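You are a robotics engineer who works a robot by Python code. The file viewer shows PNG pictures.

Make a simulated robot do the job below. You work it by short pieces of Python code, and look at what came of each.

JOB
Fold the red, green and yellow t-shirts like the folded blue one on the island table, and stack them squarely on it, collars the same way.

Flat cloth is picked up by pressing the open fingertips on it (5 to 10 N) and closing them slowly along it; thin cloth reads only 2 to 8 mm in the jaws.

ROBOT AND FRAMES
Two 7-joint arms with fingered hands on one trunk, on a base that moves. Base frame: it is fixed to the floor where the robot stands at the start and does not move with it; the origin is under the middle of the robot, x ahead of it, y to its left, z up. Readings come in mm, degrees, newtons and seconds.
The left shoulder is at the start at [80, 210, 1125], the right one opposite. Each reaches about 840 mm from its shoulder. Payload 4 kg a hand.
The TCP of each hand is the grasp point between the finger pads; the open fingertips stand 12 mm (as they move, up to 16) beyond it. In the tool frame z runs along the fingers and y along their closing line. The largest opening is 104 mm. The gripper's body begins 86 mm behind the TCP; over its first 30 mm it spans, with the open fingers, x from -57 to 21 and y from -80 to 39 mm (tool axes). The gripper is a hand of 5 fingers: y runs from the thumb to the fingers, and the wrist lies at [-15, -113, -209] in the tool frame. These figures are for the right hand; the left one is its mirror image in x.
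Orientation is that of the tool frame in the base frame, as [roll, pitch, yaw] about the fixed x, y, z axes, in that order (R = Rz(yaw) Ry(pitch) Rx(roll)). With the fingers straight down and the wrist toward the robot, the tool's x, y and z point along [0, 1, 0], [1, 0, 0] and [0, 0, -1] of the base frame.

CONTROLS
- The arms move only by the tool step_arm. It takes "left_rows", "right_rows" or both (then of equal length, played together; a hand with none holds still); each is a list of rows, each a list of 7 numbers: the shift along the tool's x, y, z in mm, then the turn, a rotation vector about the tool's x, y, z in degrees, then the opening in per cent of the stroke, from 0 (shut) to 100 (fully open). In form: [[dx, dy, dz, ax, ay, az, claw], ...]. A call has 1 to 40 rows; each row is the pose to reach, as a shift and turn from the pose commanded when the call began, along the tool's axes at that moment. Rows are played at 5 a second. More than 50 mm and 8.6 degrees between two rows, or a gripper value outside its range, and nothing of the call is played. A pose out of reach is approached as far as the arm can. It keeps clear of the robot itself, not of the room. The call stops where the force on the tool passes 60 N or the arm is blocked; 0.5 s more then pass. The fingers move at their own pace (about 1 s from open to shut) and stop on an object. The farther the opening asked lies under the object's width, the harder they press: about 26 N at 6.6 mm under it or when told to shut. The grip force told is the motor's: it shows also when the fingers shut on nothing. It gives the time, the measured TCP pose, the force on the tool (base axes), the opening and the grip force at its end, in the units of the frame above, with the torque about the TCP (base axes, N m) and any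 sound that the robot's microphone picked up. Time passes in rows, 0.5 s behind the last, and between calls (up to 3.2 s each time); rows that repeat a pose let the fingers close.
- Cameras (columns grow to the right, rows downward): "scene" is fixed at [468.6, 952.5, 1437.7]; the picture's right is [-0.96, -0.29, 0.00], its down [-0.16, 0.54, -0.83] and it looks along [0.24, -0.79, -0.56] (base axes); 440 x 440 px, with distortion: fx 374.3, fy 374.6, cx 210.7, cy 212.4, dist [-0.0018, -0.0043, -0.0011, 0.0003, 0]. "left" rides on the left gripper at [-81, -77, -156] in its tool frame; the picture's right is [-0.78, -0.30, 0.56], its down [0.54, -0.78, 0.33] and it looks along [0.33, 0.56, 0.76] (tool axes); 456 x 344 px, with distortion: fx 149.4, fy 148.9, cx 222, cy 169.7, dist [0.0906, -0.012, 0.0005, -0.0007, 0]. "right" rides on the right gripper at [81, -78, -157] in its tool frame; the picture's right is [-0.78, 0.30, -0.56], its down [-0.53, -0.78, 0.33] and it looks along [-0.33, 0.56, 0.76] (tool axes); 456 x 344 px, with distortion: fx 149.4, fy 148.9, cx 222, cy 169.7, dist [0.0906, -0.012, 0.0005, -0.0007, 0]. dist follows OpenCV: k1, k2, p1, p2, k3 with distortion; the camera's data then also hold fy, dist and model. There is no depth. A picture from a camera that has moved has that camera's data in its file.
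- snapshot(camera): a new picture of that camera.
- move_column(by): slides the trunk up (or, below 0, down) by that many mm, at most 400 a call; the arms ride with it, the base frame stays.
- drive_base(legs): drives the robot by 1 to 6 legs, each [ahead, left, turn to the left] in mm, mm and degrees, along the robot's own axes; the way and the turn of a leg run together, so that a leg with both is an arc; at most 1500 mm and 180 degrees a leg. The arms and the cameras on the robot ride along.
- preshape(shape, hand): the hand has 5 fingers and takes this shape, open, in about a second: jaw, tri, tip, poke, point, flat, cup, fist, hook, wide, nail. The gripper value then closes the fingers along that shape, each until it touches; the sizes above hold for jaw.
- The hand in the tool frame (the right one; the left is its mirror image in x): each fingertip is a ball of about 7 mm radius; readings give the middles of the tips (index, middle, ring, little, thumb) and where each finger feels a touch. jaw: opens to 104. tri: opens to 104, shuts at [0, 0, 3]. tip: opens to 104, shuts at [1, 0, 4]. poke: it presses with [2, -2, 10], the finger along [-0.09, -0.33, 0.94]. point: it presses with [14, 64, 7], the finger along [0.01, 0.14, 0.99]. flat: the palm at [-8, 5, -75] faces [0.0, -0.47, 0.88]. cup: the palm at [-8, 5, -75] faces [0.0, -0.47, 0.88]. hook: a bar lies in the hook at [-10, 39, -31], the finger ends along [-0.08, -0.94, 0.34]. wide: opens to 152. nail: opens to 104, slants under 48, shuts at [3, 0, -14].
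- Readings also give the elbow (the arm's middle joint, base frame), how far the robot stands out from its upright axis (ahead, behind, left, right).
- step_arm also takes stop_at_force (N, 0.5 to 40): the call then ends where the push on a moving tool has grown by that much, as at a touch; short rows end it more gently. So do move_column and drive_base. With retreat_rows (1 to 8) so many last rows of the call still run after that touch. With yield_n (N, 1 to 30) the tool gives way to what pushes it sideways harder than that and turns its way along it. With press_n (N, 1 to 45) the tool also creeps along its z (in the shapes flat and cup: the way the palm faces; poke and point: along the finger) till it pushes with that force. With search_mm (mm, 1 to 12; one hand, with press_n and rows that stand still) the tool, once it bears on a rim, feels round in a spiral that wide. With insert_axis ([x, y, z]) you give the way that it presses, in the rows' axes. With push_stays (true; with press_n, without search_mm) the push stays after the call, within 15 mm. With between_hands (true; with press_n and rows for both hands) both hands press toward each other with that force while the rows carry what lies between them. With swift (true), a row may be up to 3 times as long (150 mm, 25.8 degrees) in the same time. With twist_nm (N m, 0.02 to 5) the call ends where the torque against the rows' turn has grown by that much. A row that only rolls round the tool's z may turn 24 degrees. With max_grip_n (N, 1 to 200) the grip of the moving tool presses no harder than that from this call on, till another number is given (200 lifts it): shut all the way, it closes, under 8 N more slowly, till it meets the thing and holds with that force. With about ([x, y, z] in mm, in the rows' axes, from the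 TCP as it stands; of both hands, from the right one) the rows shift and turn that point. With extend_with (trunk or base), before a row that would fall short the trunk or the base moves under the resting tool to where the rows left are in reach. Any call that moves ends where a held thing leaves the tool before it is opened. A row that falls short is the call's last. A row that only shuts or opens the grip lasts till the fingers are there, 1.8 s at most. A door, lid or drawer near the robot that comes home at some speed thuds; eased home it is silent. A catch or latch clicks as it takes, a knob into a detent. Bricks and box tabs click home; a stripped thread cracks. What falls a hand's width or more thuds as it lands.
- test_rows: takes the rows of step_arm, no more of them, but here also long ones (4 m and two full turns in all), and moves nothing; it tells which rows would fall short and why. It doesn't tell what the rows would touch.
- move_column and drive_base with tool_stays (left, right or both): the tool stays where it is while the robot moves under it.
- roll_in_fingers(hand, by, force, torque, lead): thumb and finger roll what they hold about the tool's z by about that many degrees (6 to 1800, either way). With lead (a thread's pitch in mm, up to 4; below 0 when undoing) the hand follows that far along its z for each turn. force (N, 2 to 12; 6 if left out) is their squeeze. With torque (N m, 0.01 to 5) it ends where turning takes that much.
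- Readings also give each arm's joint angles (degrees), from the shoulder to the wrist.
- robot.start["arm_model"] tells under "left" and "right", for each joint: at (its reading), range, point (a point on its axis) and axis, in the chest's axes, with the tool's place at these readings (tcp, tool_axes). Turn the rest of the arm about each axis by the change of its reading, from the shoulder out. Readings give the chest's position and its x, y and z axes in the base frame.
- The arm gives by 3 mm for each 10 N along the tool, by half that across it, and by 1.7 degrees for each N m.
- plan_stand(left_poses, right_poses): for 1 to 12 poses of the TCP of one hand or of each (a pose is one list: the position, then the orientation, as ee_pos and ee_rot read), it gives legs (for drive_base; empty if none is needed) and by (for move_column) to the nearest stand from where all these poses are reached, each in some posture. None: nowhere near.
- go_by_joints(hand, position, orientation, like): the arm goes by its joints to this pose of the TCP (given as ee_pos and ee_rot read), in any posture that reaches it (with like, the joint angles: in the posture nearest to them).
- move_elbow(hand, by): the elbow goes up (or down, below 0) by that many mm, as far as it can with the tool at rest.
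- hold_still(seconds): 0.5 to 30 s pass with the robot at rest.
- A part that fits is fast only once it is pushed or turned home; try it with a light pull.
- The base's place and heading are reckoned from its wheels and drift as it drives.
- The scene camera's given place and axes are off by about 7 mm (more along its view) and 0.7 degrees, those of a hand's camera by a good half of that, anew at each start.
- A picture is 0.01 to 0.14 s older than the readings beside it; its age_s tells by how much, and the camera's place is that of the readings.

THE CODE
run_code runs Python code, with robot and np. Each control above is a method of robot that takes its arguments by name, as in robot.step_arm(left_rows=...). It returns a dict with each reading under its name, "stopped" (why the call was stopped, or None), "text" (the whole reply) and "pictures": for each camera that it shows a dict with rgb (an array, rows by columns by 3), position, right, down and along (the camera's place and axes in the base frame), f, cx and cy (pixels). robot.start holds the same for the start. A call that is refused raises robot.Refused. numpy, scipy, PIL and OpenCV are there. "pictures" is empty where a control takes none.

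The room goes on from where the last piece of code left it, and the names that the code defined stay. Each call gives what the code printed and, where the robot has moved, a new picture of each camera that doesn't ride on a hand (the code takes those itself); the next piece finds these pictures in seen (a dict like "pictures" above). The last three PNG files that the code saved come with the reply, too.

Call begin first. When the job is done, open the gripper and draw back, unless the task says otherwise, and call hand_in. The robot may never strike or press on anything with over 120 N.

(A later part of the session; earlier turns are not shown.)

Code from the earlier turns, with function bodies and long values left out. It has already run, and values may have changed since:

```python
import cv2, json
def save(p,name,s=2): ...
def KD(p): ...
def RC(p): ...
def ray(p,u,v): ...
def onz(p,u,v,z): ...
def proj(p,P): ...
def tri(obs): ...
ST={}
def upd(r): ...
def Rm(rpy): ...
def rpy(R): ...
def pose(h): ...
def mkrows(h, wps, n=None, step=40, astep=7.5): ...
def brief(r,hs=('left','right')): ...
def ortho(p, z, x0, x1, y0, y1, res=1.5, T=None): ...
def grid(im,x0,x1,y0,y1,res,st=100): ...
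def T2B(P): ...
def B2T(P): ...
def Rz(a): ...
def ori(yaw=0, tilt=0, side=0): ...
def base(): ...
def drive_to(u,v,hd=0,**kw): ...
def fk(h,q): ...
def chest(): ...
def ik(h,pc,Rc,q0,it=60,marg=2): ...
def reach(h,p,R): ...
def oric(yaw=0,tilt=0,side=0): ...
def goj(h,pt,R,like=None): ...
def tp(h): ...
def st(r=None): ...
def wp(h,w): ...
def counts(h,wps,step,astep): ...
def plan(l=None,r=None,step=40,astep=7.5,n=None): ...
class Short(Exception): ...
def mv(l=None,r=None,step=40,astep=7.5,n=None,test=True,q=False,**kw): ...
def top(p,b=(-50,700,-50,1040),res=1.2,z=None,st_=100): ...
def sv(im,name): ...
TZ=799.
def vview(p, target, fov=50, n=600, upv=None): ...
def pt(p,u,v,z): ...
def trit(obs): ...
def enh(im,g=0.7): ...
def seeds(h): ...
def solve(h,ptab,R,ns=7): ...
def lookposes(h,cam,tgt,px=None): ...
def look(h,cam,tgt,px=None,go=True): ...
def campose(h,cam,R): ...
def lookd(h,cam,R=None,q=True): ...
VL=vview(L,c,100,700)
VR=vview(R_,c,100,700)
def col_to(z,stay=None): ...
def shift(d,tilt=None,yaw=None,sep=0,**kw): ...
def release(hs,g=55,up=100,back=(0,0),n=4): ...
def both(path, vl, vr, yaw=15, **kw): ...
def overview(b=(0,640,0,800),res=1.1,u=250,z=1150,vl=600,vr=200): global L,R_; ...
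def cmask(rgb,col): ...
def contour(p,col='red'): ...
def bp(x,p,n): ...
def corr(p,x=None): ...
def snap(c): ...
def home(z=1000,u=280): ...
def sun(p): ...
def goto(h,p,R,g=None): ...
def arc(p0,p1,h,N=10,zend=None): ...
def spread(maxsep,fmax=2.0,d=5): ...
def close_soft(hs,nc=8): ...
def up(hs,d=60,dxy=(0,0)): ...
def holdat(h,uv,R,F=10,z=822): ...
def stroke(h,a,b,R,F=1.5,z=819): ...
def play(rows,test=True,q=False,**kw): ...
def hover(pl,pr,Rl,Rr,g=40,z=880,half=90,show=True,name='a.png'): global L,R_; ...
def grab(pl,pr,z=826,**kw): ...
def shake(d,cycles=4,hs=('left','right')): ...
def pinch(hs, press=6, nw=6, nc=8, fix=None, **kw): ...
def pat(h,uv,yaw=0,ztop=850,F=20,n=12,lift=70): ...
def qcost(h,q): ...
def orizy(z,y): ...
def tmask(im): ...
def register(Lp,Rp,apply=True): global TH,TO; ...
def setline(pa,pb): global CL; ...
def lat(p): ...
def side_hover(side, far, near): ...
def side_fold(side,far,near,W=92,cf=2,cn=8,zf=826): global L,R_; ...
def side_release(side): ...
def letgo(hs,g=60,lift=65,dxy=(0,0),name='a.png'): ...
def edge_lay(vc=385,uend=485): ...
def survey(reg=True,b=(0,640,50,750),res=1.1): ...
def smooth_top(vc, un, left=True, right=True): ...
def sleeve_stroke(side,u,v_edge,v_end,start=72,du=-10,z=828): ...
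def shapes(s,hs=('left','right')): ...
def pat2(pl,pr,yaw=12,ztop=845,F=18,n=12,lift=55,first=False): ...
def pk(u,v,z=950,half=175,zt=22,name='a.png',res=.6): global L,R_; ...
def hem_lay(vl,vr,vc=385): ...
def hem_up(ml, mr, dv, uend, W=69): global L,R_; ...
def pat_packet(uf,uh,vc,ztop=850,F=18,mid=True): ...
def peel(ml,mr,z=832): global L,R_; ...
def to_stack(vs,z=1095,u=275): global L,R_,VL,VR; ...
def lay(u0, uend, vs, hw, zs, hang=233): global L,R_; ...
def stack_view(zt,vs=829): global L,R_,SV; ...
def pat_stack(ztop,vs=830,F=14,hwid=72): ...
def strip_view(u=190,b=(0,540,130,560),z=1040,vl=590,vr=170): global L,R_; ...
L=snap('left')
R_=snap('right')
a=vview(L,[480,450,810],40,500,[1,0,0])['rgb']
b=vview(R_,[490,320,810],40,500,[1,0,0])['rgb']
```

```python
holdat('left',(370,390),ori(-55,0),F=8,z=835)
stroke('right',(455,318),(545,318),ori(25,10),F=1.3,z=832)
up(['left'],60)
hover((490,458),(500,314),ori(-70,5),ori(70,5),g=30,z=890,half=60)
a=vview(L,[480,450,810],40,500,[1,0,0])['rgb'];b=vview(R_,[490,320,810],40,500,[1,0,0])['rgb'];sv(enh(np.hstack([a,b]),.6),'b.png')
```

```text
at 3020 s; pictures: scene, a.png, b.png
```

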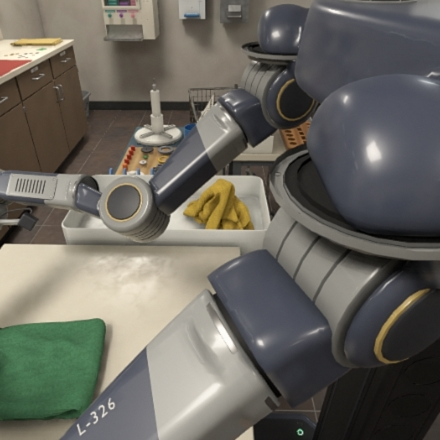

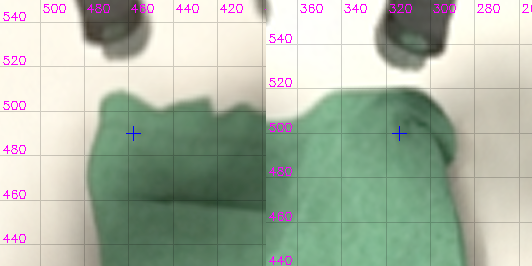

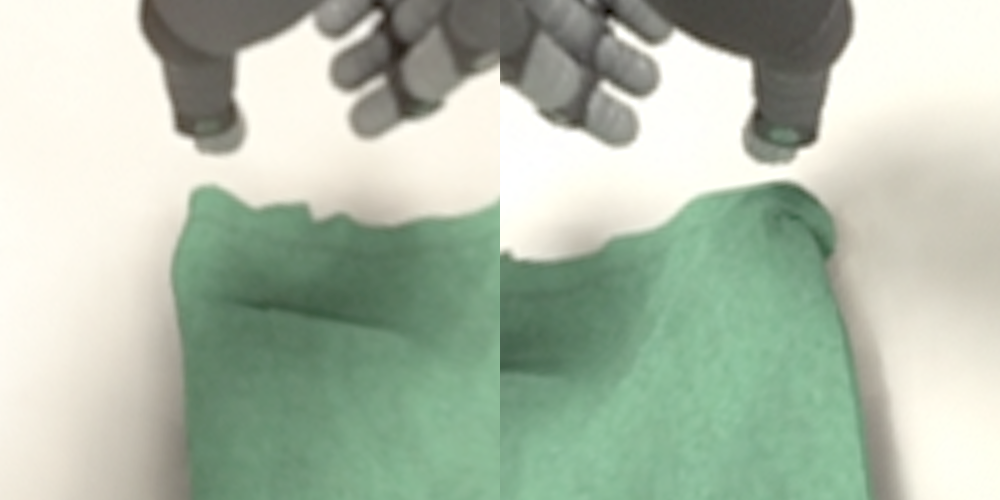

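```python
grab((490,455),(500,317),z=828,nw=7,press=7,nc=8)
a,b=tp('left'),tp('right')
mv(l=[([470,a[1]+2,850],None),([400,a[1]+5,935],None)],r=[([475,b[1]-2,850],None),([400,b[1]-7,935],None)],step=12)
L=snap('left');R_=snap('right');sv(enh(np.hstack([L['rgb'],R_['rgb']]),.6),'a.png')
```

```text
pinched [('l', array([491., 452., 811.]), 6.3, 8.1), ('r', array([501., 319., 813.]), 9.6, 7.1)]
  l [399.5 458.4 931.1] F [-0.3, 0.2, -0.5] open 3.7 grip 14.4 q [ 42  65 -87  80  91 -54 -42]
  r [400.9 312.3 933.2] F [-0.2, 1.1, 0.3] open 9.3 grip 13.7 q [ -40   50   66   80   -2 -102  -87]
at 3031 s; pictures: scene, a.png
```

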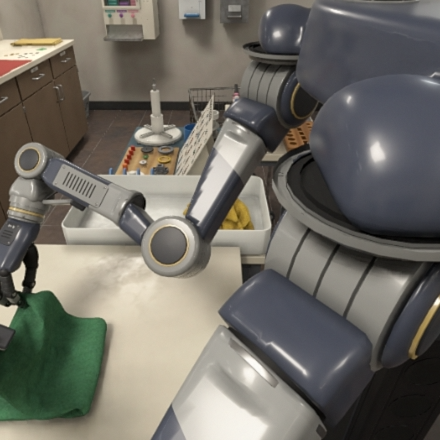

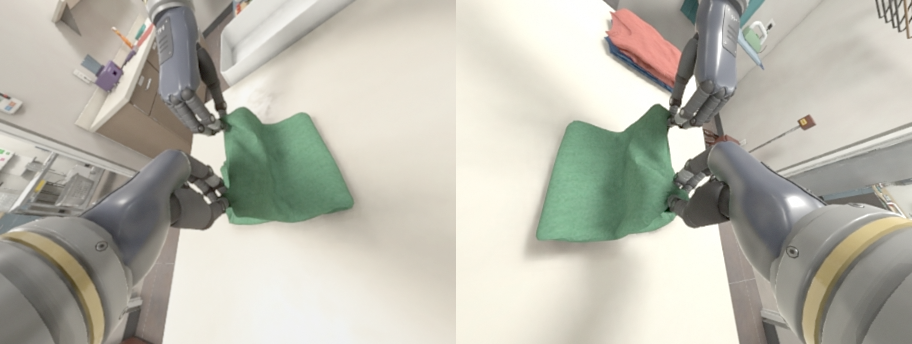

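```python
def P2(path,vl=458,vr=310,yaw=70,**kw): return both(path,vl,vr,yaw=yaw,**kw)
P2([(330,1000,5),(260,1015,5)],step=15,q=True)
upd(robot.drive_base(legs=[[-80,0,0]]))
shift([0,0,-35],q=True)
sv(enh(snap('scene')['rgb']),'b.png')
upd(robot.drive_base(legs=[[80,0,0]]))
P2([(340,955,5),(425,890,5),(455,850,5)],step=12)
L=snap('left');R_=snap('right');b_=(200,540,240,520);sv(enh(np.hstack([top(L,b_,.6,z=TZ+20,st_=50),top(R_,b_,.6,z=TZ+20,st_=50)])),'a.png')
```

```text
l [456.9 458.1 849.8] F [-0.4, 0.0, -0.1] open 3.7 grip 14.1 q [ 29  58 -82  54  96 -51 -61]
  r [454.8 310.6 848.3] F [-0.7, -0.3, 0.0] open 9.3 grip 14.3 q [ -31   68  100   54  -34  -79 -110]
at 3044 s; pictures: scene, b.png, a.png
```

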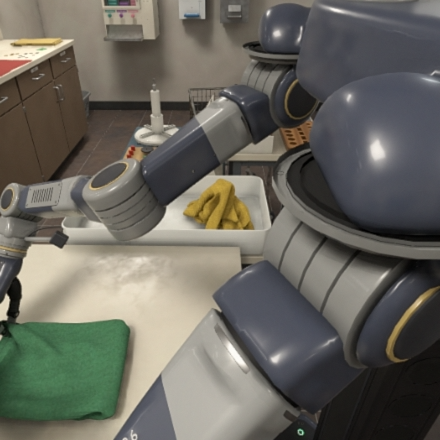

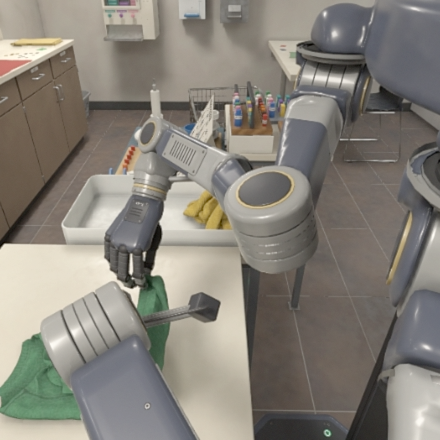

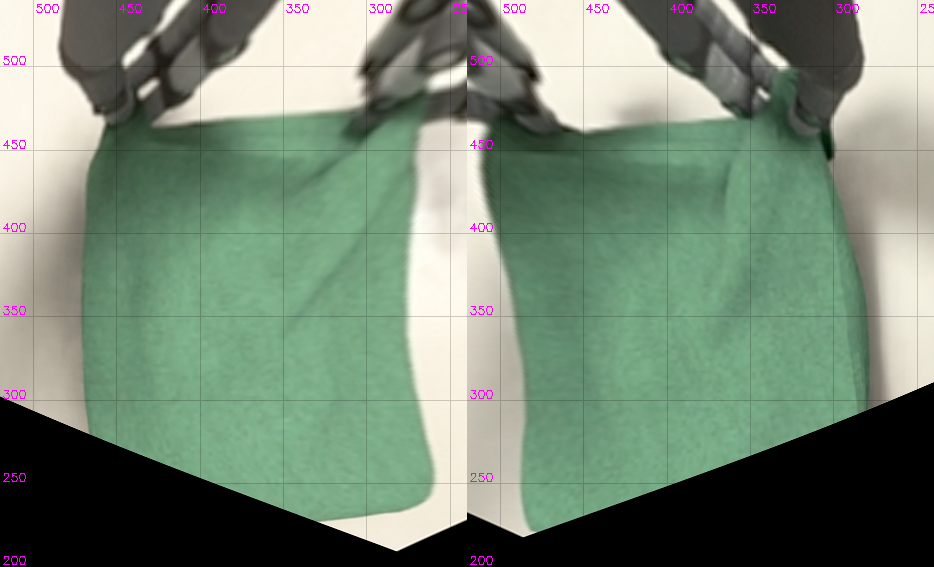

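```python
P2([(400,920,5),(290,995,5)],step=15,q=True)
L=snap('left');R_=snap('right');b_=(200,540,240,520);sv(enh(np.hstack([top(L,b_,.6,z=TZ+6,st_=50),top(R_,b_,.6,z=TZ+6,st_=50)])),'a.png')
```

```text
at 3048 s; pictures: scene, a.png
```

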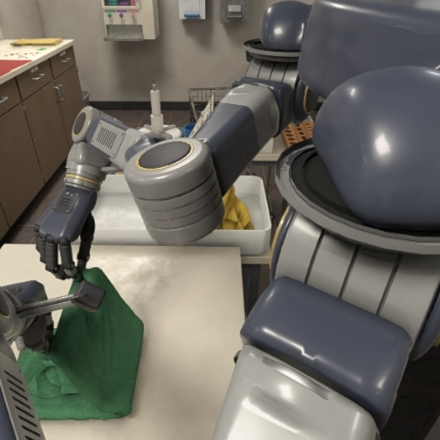

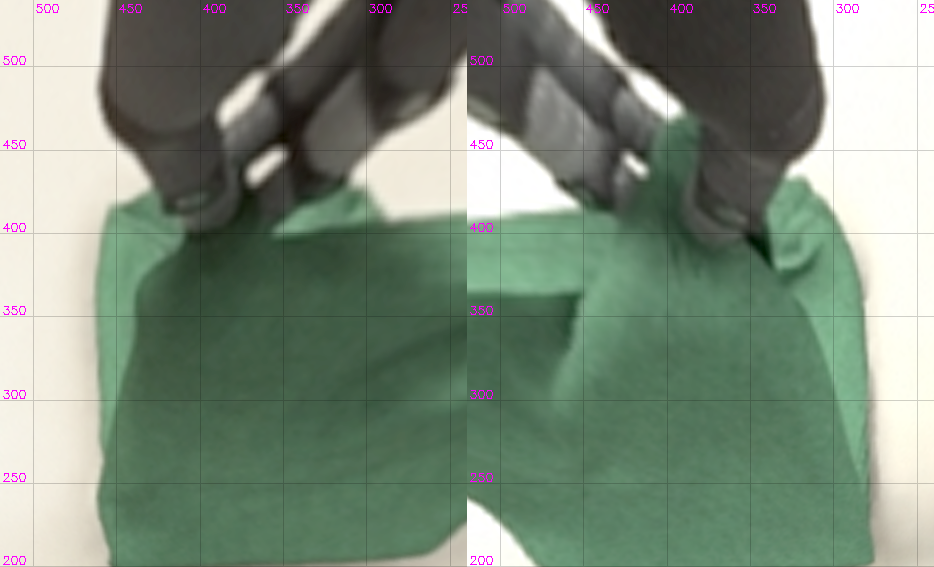

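```python
P2([(250,990,5)],vl=448,vr=299,step=15,q=True)
shift([0,0,-25],q=True);upd(robot.drive_base(legs=[[-70,0,0]]))
P2([(290,955,5),(375,890,5),(408,848,5)],vl=447,vr=298,step=12)
L=snap('left');R_=snap('right');b_=(160,500,240,520);sv(enh(np.hstack([top(L,b_,.6,z=TZ+20,st_=50),top(R_,b_,.6,z=TZ+20,st_=50)])),'a.png')
```

```text
l [407.4 448.3 848.5] F [0.3, -0.2, -0.7] open 3.7 grip 13.8 q [ 22  60 -79  45  99 -52 -65]
  r [409.5 298.5 845.7] F [-0.6, 1.1, -0.5] open 9.3 grip 14.0 q [ -24   72  109   45  -46  -74 -112]
at 3058 s; pictures: scene, a.png
```

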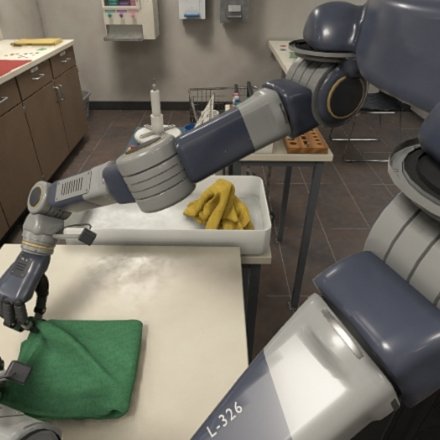

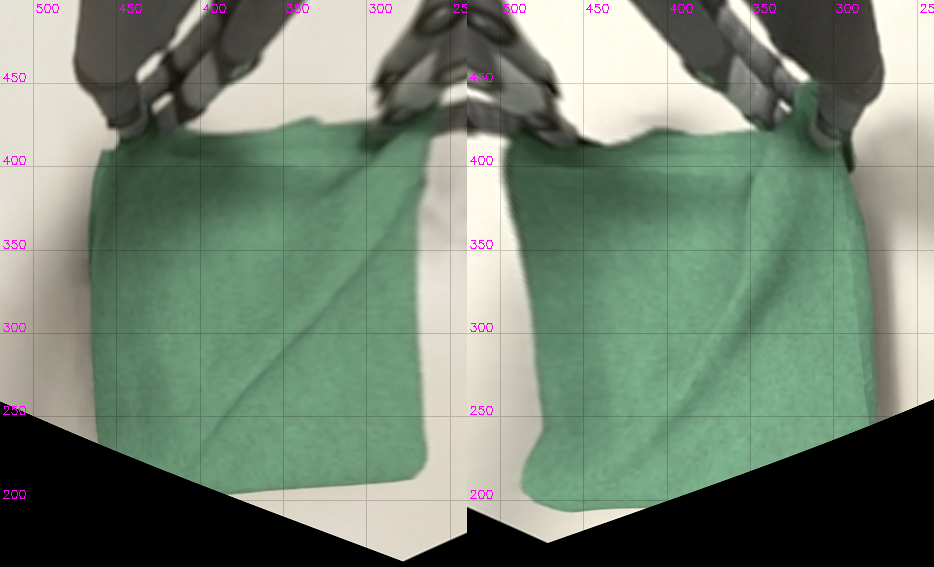

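```python
mv(l=[([417,447,830],None)],r=[([407,299,832],None)],step=6,q=True)
letgo(['left','right'],g=40,lift=100,dxy=(10,0),name='b.png')
pk(320,372)
```

```text
at 3066 s; pictures: scene, b.png, a.png
```

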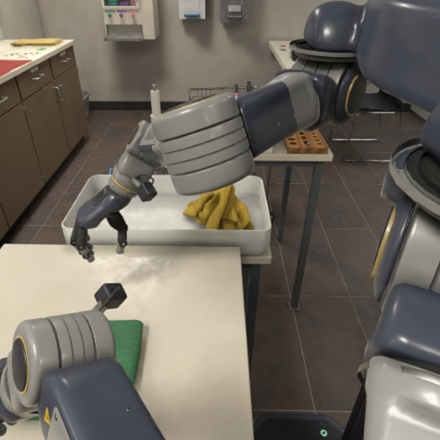

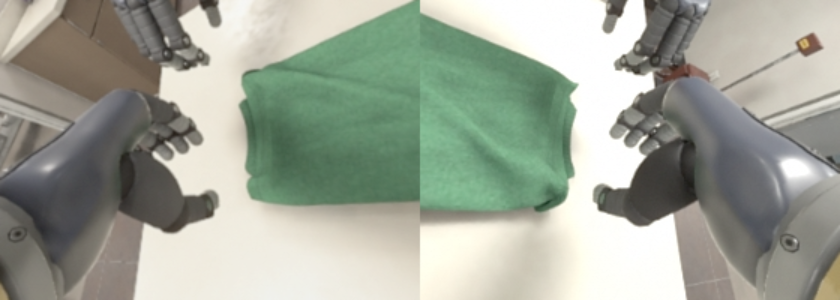

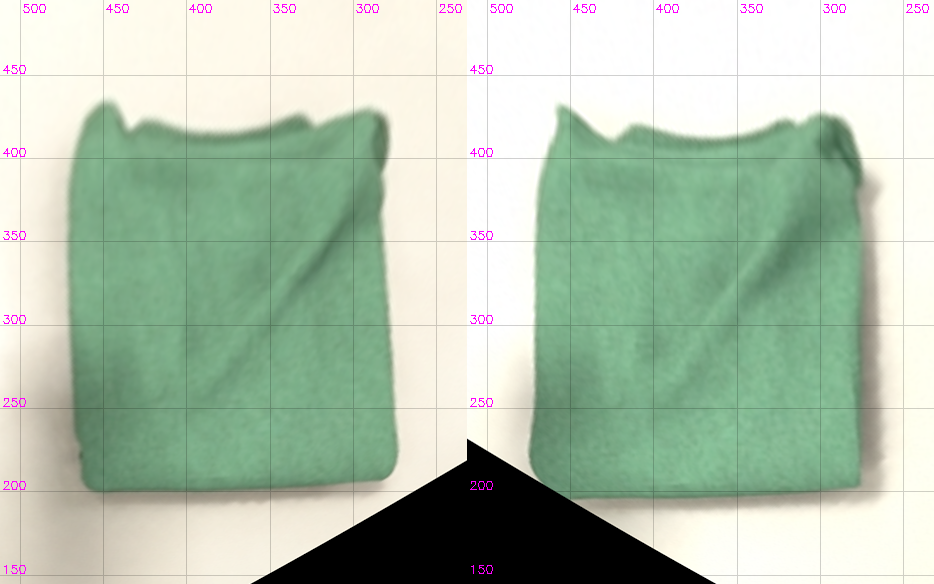

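```python
drive_to(-270,375);home()
shapes('flat')
mv(l=[([360,450,905],ori(-12,30))],r=[([360,300,905],ori(12,30))],q=True)
pat2([405,446],[405,302],ztop=855)
pat2([320,448],[320,300],ztop=855)
pat2([225,446],[225,302],ztop=855)
up(['left','right'],120);shapes('jaw')
pk(315,373)
```

```text
base [-277.4  376.3    0.1] None
pat [(3, 18.3), (4, 20.7)] pat [(2, 31.0), (3, 16.2)] pat [(-3, 15.3), (-3, 14.4)]
at 3105 s; pictures: scene, a.png
```

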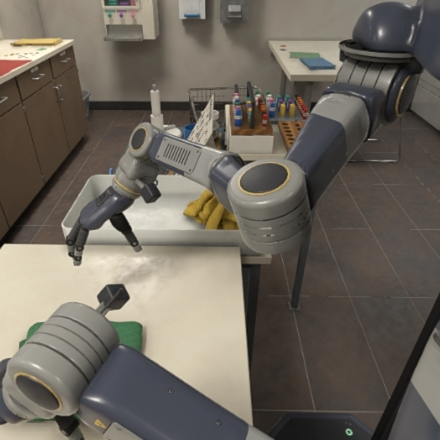

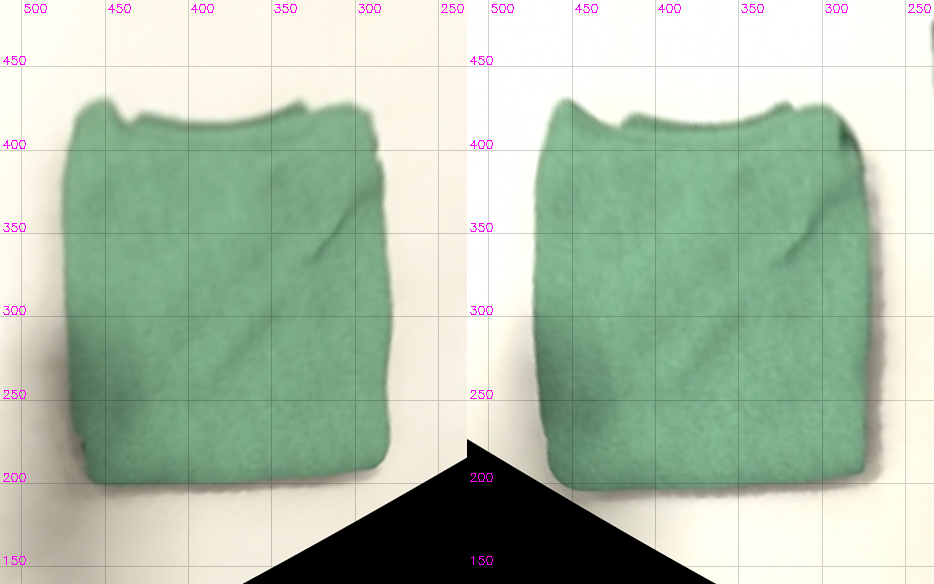

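```python
drive_to(-265,395)
hover((209,440),(214,303),ori(-15,0),ori(15,0),g=40,z=900,half=70)
```

```text
base [-261.   390.7    0.3] None
at 3110 s; pictures: scene, a.png
```

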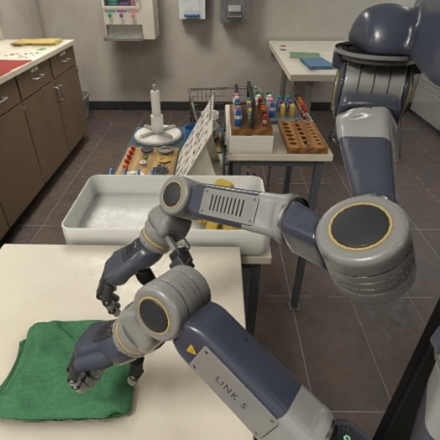

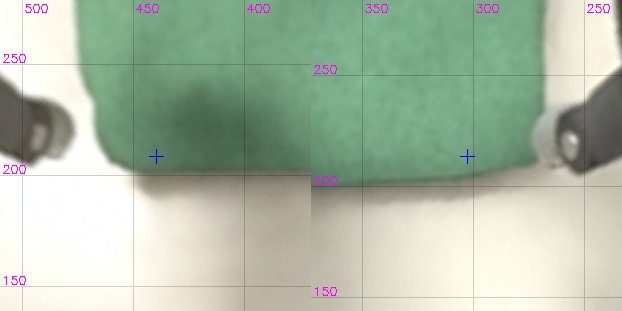

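```python
up(['left','right'],110);home(z=1020)
drive_to(-190,640,15);col_to(1300)
stack_view(836)
```

```text
base [-192.9  638.4   15.2] None
at 3125 s; pictures: scene, a.png
```

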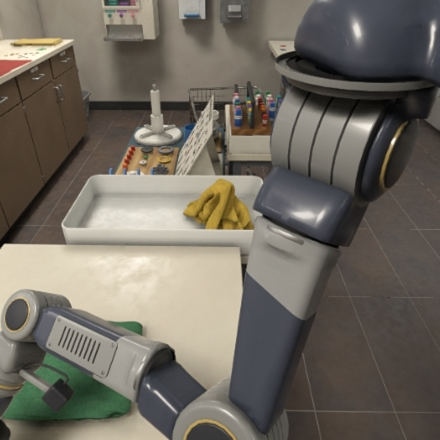

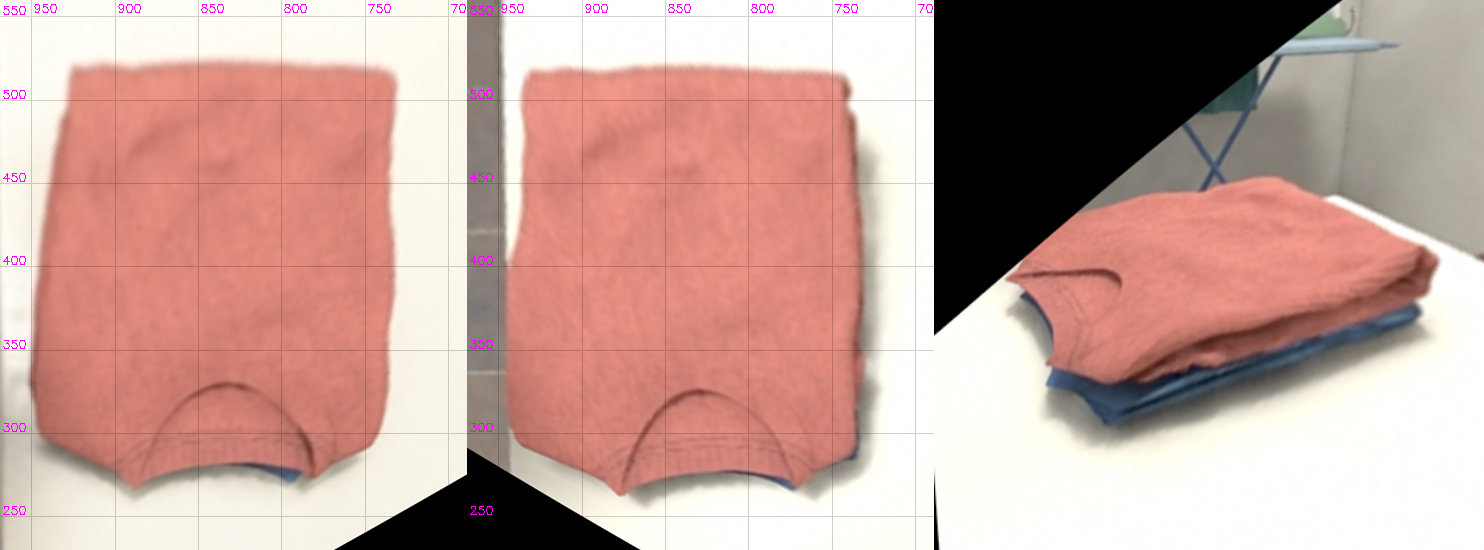

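```python
home(z=1020);drive_to(-262,392,0);col_to(1260);home()
hover((210,440),(214,303),ori(-15,0),ori(15,0),g=40,z=900,half=70)
```

```text
base [-263.3  397.7    0.5] None
at 3138 s; pictures: scene, a.png
```

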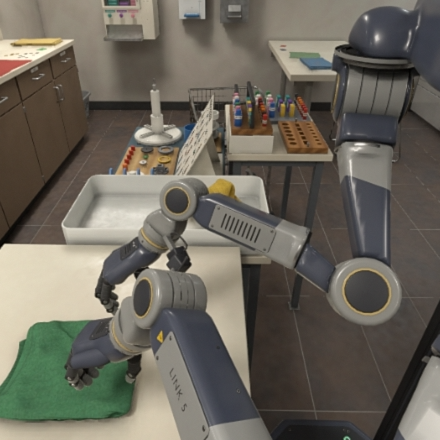

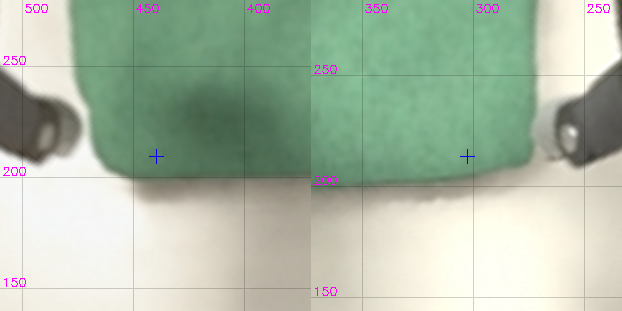

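```python
peel((210,442),(214,304))
```

```text
pinched [('l', array([214., 440., 819.]), 16.0, 9.2), ('r', array([215., 304., 817.]), 13.8, 7.6)]
  l [ 322.3  440.1 1089.2] F [0.7, 0.2, -1.1] open 11.2 grip 14.0 q [ 24  75 -69  91  43 -78  43]
  r [ 329.3  303.9 1089.4] F [0.2, 0.3, -0.1] open 9.7 grip 14.2 q [-50  69  63  93 -37 -84 -42]
at 3150 s; pictures: scene, a.png
```

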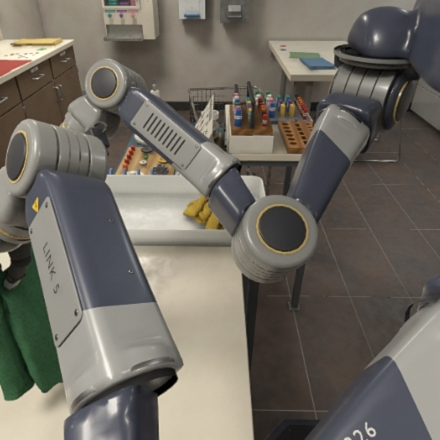

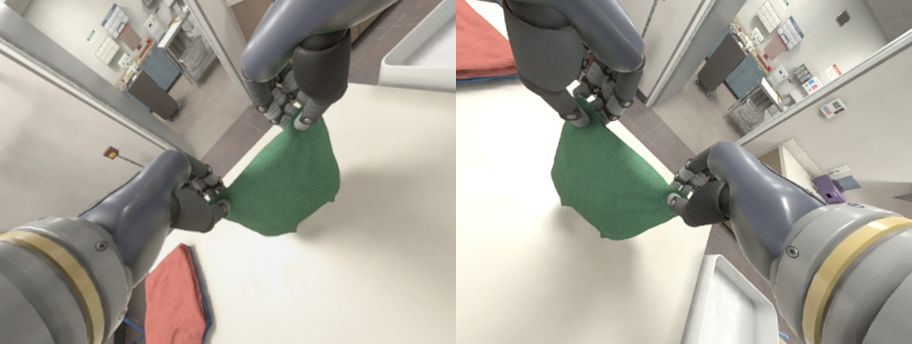

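```python
col_to(1290)
hw=to_stack(831,z=1125,u=275);print(hw)
sv(enh(snap('scene')['rgb']),'b.png')
```

```text
base [-85.9 590.4  11.8] None
  l [ 275.5  899.2 1125.2] F [-0.1, -0.5, -0.5] open 11.1 grip 13.7 q [ 73  65 -64 123  70 -85  12]
  r [ 275.1  763.1 1125.3] F [0.2, -0.6, 0.5] open 9.6 grip 13.9 q [-96  61  54 104 -69 -88   6]
68.37652313325535
at 3164 s; pictures: scene, a.png, b.png
```

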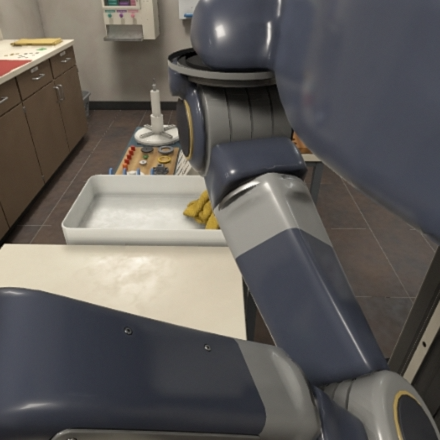

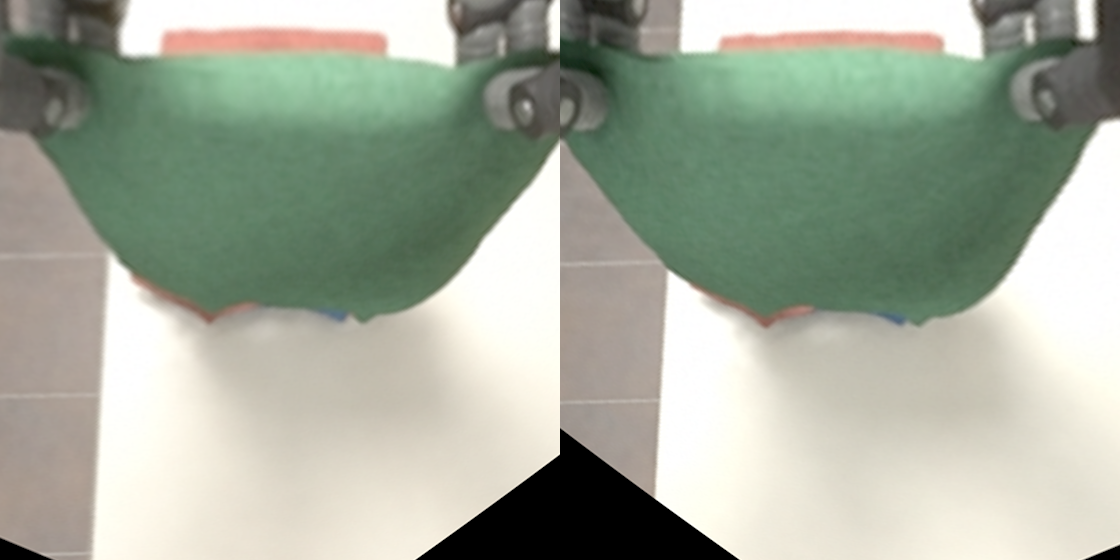

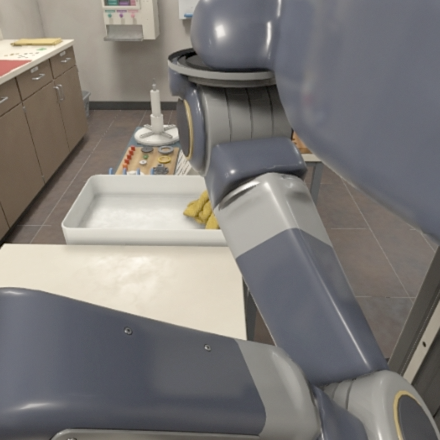

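```python
for z in (890,900):
    print(z,pt(VL,362,321,z).round(),pt(VL,215,314,z).round(),pt(VR,357,324,z).round(),pt(VR,210,318,z).round())
print('red tip',pt(VL,210,322,826).round(),pt(VR,206,326,826).round(),'blue tip',pt(VL,345,321,811).round(),pt(VR,343,323,811).round())
print('far corners',pt(VL,164,32,840).round(),pt(VL,386,35,840).round(),pt(VR,162,38,840).round(),pt(VR,382,36,840).round())
print(B2T(VL['position']),B2T(VR['position']))
```

```text
890 [251. 778. 890.] [255. 875. 890.] [248. 779. 890.] [253. 876. 890.]
900 [249. 779. 900.] [253. 874. 900.] [246. 780. 900.] [250. 874. 900.]
red tip [263. 885. 826.] [260. 888. 826.] blue tip [267. 779. 811.] [265. 782. 811.]
far corners [510. 930. 840.] [509. 741. 840.] [508. 932. 840.] [507. 744. 840.]
[ 173.97664208  837.42450374 1279.43404497] [ 170.55240222  820.16447833 1277.41250223]
at 3164 s; pictures: none, as the robot has not moved
```

```python
both([(288,1105,2)],834+hw,834-hw,yaw=15,step=8,q=True)
lay(291,486,834,hw,831,hang=229)
```

```text
l [485.9 902.7 866.9] F [-0.2, 0.4, 0.1] open 11.2 grip 13.8 q [ 24  63 -73  45  62 -63  -8]
  r [486.7 763.1 864.6] F [-0.3, 0.4, 0.4] open 9.6 grip 13.9 q [-44  63  63  36 -56 -64  10]
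at 3175 s; pictures: scene, a.png
```

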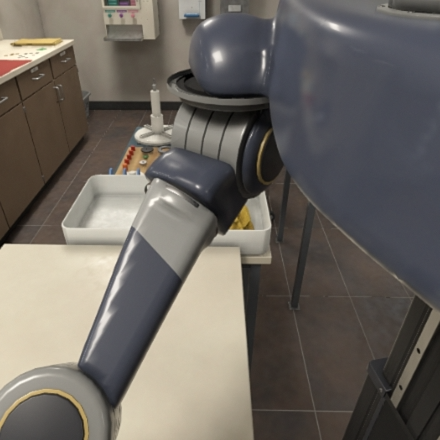

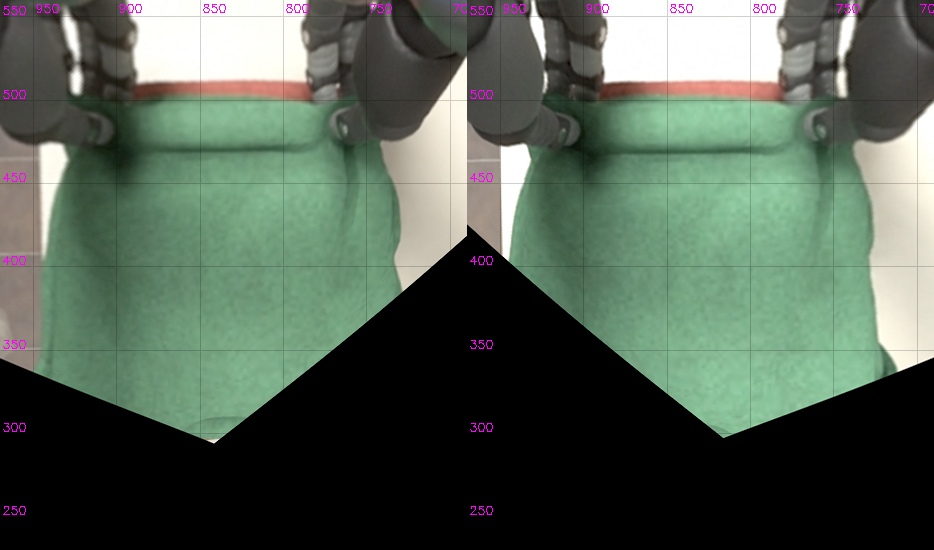

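```python
sv(cv2.resize(enh(np.hstack([L['rgb'],R_['rgb']]),.6),None,fx=1.5,fy=1.5,interpolation=cv2.INTER_CUBIC),'a.png')
for Rl,Rr in [(ori(-15,-30),ori(15,-30)),(ori(-35,-18),ori(35,-18)),(ori(5,-18),ori(-5,-18))]:
    try:
        P=plan([(None,Rl)],[(None,Rr)],40,7.5,None);print(robot.test_rows(**P)['text'][:200])
    except Exception as e: print(e)
```

```text
every row is in reach
left fingertips at the last pose, as now bent (base frame): [[791.0, 1230.0, 856.0], [790.0, 1246.0, 856.0], [786.0, 1262.0, 861.0], [792.0, 1277.0, 871.0], [775.0, 1232.0, 868.0
every row is in reach
left fingertips at the last pose, as now bent (base frame): [[791.0, 1226.0, 859.0], [795.0, 1242.0, 859.0], [796.0, 1258.0, 863.0], [804.0, 1271.0, 874.0], [774.0, 1235.0, 867.0
every row is in reach
left fingertips at the last pose, as now bent (base frame): [[794.0, 1234.0, 859.0], [787.0, 1249.0, 859.0], [777.0, 1262.0, 863.0], [775.0, 1277.0, 874.0], [775.0, 1230.0, 867.0
at 3175 s; pictures: scene, a.png
```

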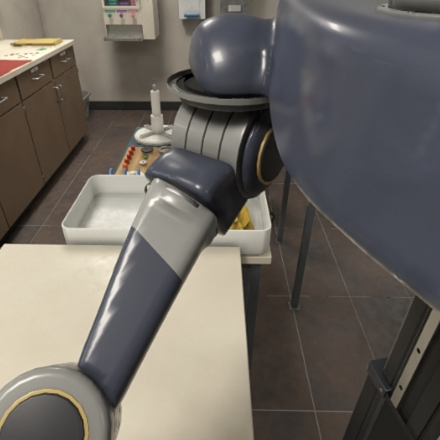

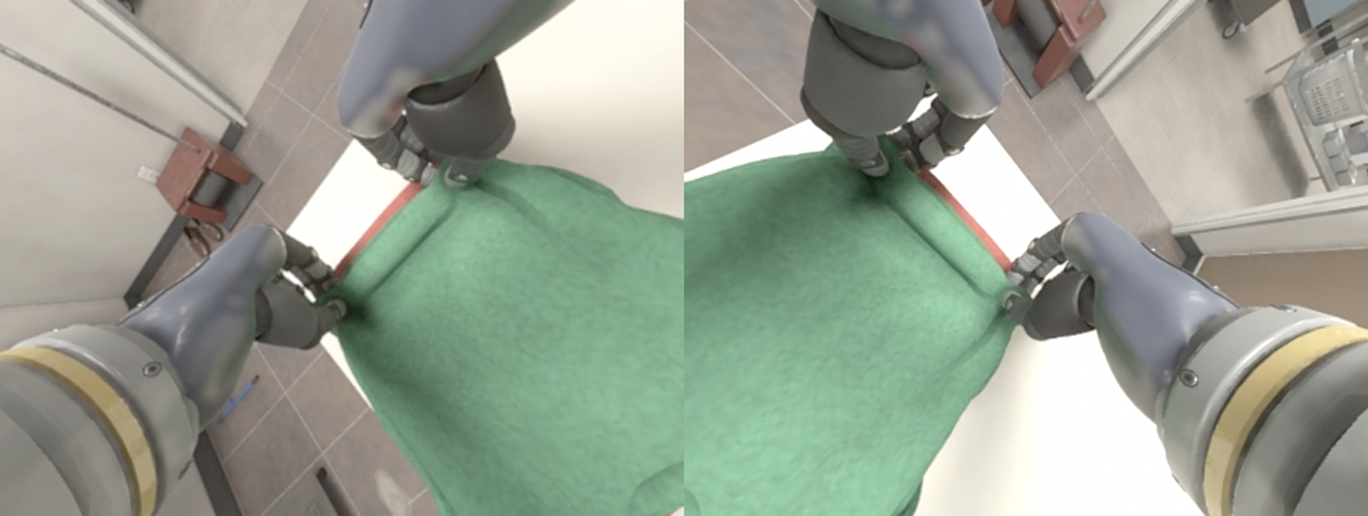

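```python
both([(502,870,-26)],834+hw,834-hw,yaw=15,step=5)
L=snap('left');R_=snap('right');b_=(230,560,690,970);sv(enh(np.hstack([top(L,b_,.6,z=846,st_=50),top(R_,b_,.6,z=846,st_=50)])),'a.png')
```

```text
l [501.1 901.5 869.5] F [-0.1, 0.0, 0.7] open 11.2 grip 13.9 q [ 10  69 -70  23  67 -68 -16]
  r [503.7 768.4 871.7] F [1.0, 0.3, 0.5] open 8.4 grip 13.5 q [-26  74  58   2 -62 -64  23]
at 3176 s; pictures: scene, a.png
```

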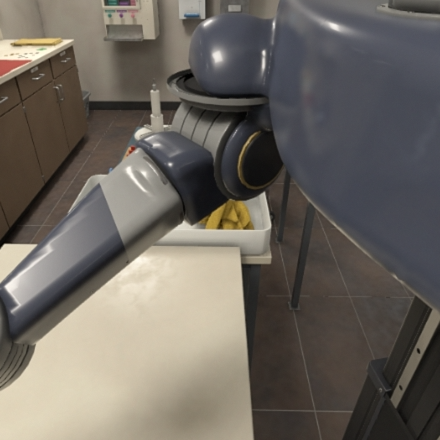

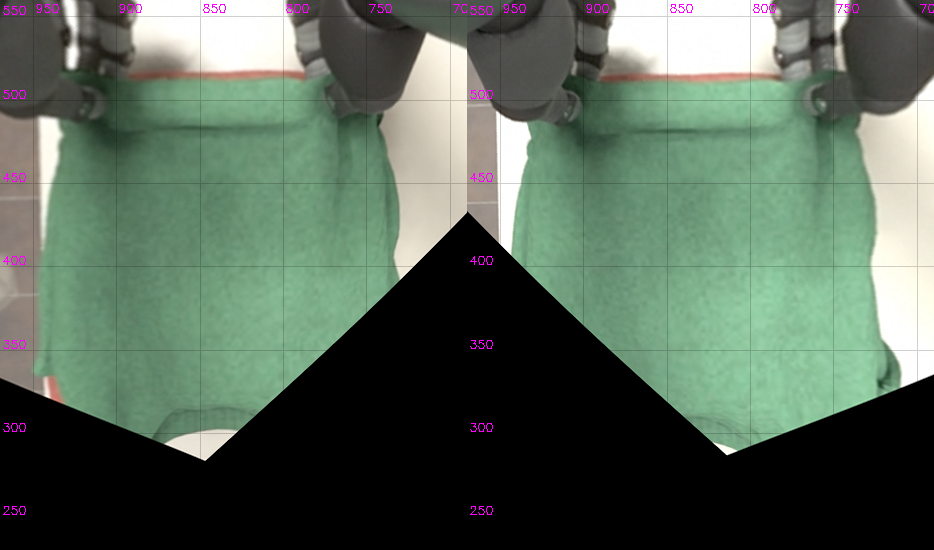

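```python
both([(502,872,-15)],834+hw,834-hw,yaw=45,step=5,astep=5)
L=snap('left');R_=snap('right');b_=(230,560,690,970);sv(enh(np.hstack([top(L,b_,.6,z=846,st_=50),top(R_,b_,.6,z=846,st_=50)])),'a.png')
print(B2T(L['position']),B2T(R_['position']))
```

```text
l [502.6 901.4 871.7] F [-0.4, 0.0, 0.4] open 11.1 grip 14.3 q [ 18  66 -67  31  76 -66 -51]
  r [501.2 765.3 871.2] F [-0.4, 0.9, 0.6] open 8.3 grip 13.7 q [-40  66  68  34 -49 -62 -28]
[ 421.05841629  862.57269241 1044.44833315] [ 417.87092967  800.92119644 1042.99522578]
at 3178 s; pictures: scene, a.png
```

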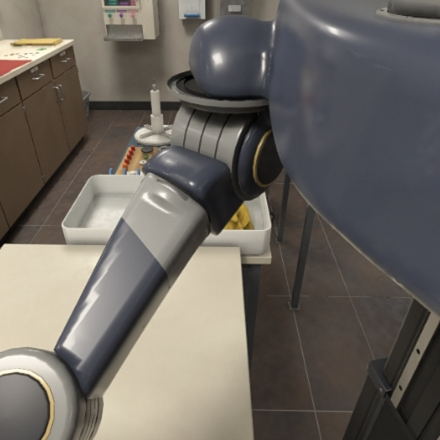

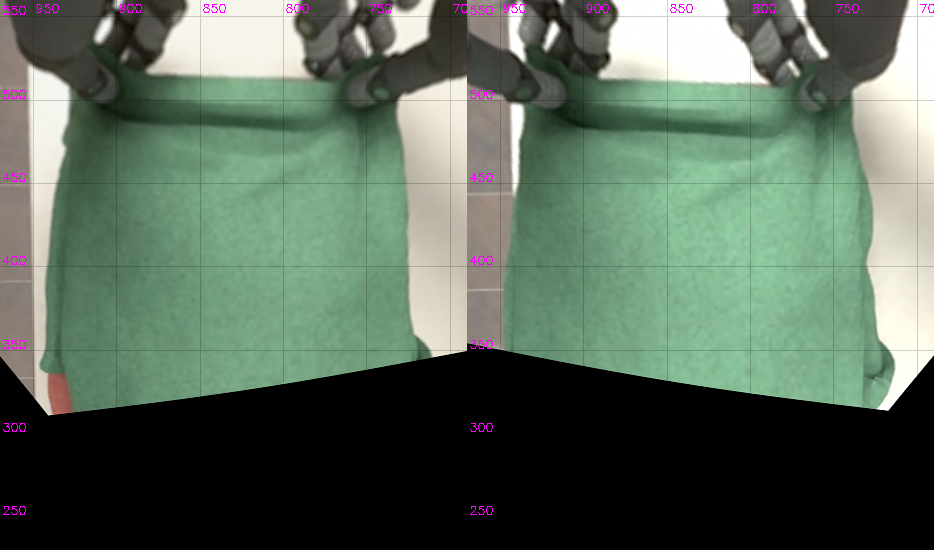

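```python
both([(495,885,-15),(450,960,-14),(390,1030,-10),(330,1090,-4),(300,1125,2)],834+hw,834-hw,yaw=15,step=12)
upd(robot.hold_still(seconds=1.5))
both([(345,1125,3)],834+hw,834-hw,yaw=15,step=8,q=True);upd(robot.hold_still(seconds=1.5))
L=snap('left');R_=snap('right');c=[320,831,830]
VL=vview(L,c,50,560,[1,0,0]);VR=vview(R_,c,50,560,[1,0,0]);sv(enh(np.hstack([VL['rgb'],VR['rgb']]),.6),'a.png')
sv(enh(snap('scene')['rgb']),'b.png')
```

```text
l [ 300.2  904.3 1123.9] F [-0.7, 0.0, 0.0] open 11.2 grip 14.0 q [ 66  69 -60 117  72 -88  12]
  r [ 297.3  764.  1123.7] F [-0.3, 0.7, -1.5] open 8.2 grip 13.7 q [-92  67  54 101 -71 -87   2]
at 3190 s; pictures: scene, a.png, b.png
```

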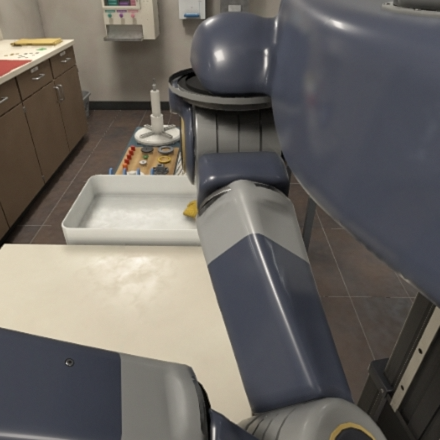

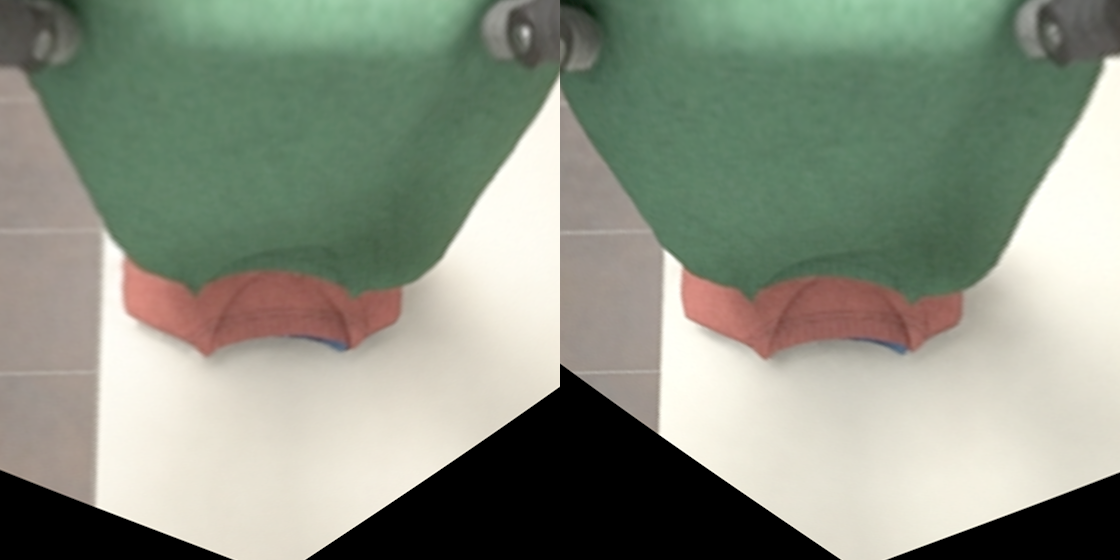

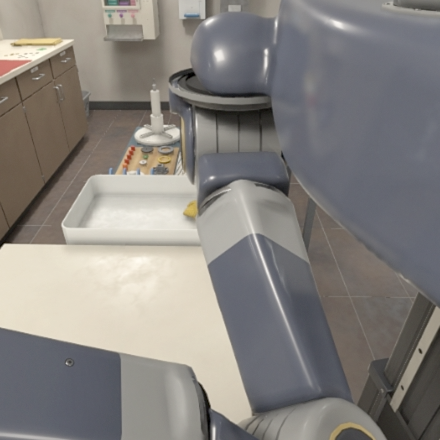

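```python
def lay2(vs,hw,zs,uh=292,Lh=200,uend=503,ze=868):
    path=[(uh-10,zs+Lh+75,2),(uh-10,zs+Lh+22,0),(uh,zs+Lh-6,-2)]
    Re=np.hypot(uend-uh,ze-zs);ae=np.arctan2(uend-uh,ze-zs)
    for f,t in((.25,-6),(.5,-11),(.75,-15),(.92,-19),(1,-24)):
        r=(Lh-6)+(Re-Lh+6)*f;path.append((uh+r*np.sin(ae*f),zs+r*np.cos(ae*f),t))
    print(np.round(path))
    both(path[:1],vs+hw,vs-hw,yaw=15,step=8,q=True);upd(robot.hold_still(seconds=1.5))
    both(path[1:],vs+hw,vs-hw,yaw=15,step=10)
    global L,R_
    L=snap('left');R_=snap('right');b_=(230,560,690,970);sv(enh(np.hstack([top(L,b_,.6,z=zs+18,st_=50),top(R_,b_,.6,z=zs+18,st_=50)])),'a.png')
print(ST['chest position'])
lay2(835,hw,830)
```

```text
[356.0, 742.0, 1272.3]
[[ 282. 1105.    2.]
 [ 282. 1052.    0.]
 [ 292. 1024.   -2.]
 [ 360. 1017.   -6.]
 [ 423.  987.  -11.]
 [ 473.  935.  -15.]
 [ 496.  891.  -19.]
 [ 503.  868.  -24.]]
  l [504.2 903.8 868.3] F [-0.2, 0.2, 1.3] open 11.2 grip 14.1 q [ 12  68 -68  26  64 -67 -15]
  r [505.4 765.7 869.7] F [-0.2, 1.2, 0.2] open 8.2 grip 13.6 q [-31  71  61  12 -62 -64  18]
at 3204 s; pictures: scene, a.png
```

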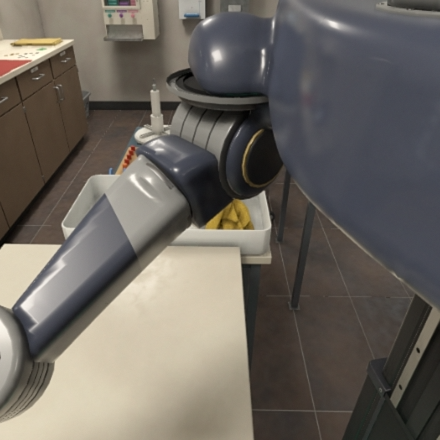

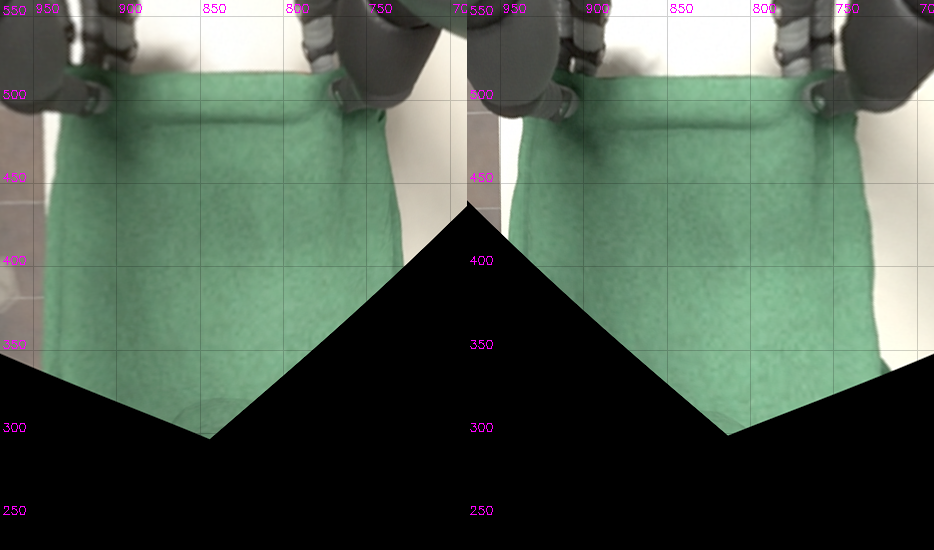

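```python
both([(502,864,-18)],835+hw,835-hw,yaw=15,step=5,q=True)
letgo(['left','right'],g=48,lift=100,dxy=(6,0),name='b.png')
up(['left','right'],40);drive_to(-190,640,15);col_to(1300);home(z=1030)
stack_view(852)
```

```text
base [-189.8  642.8   14.9] None
at 3224 s; pictures: scene, b.png, a.png
```

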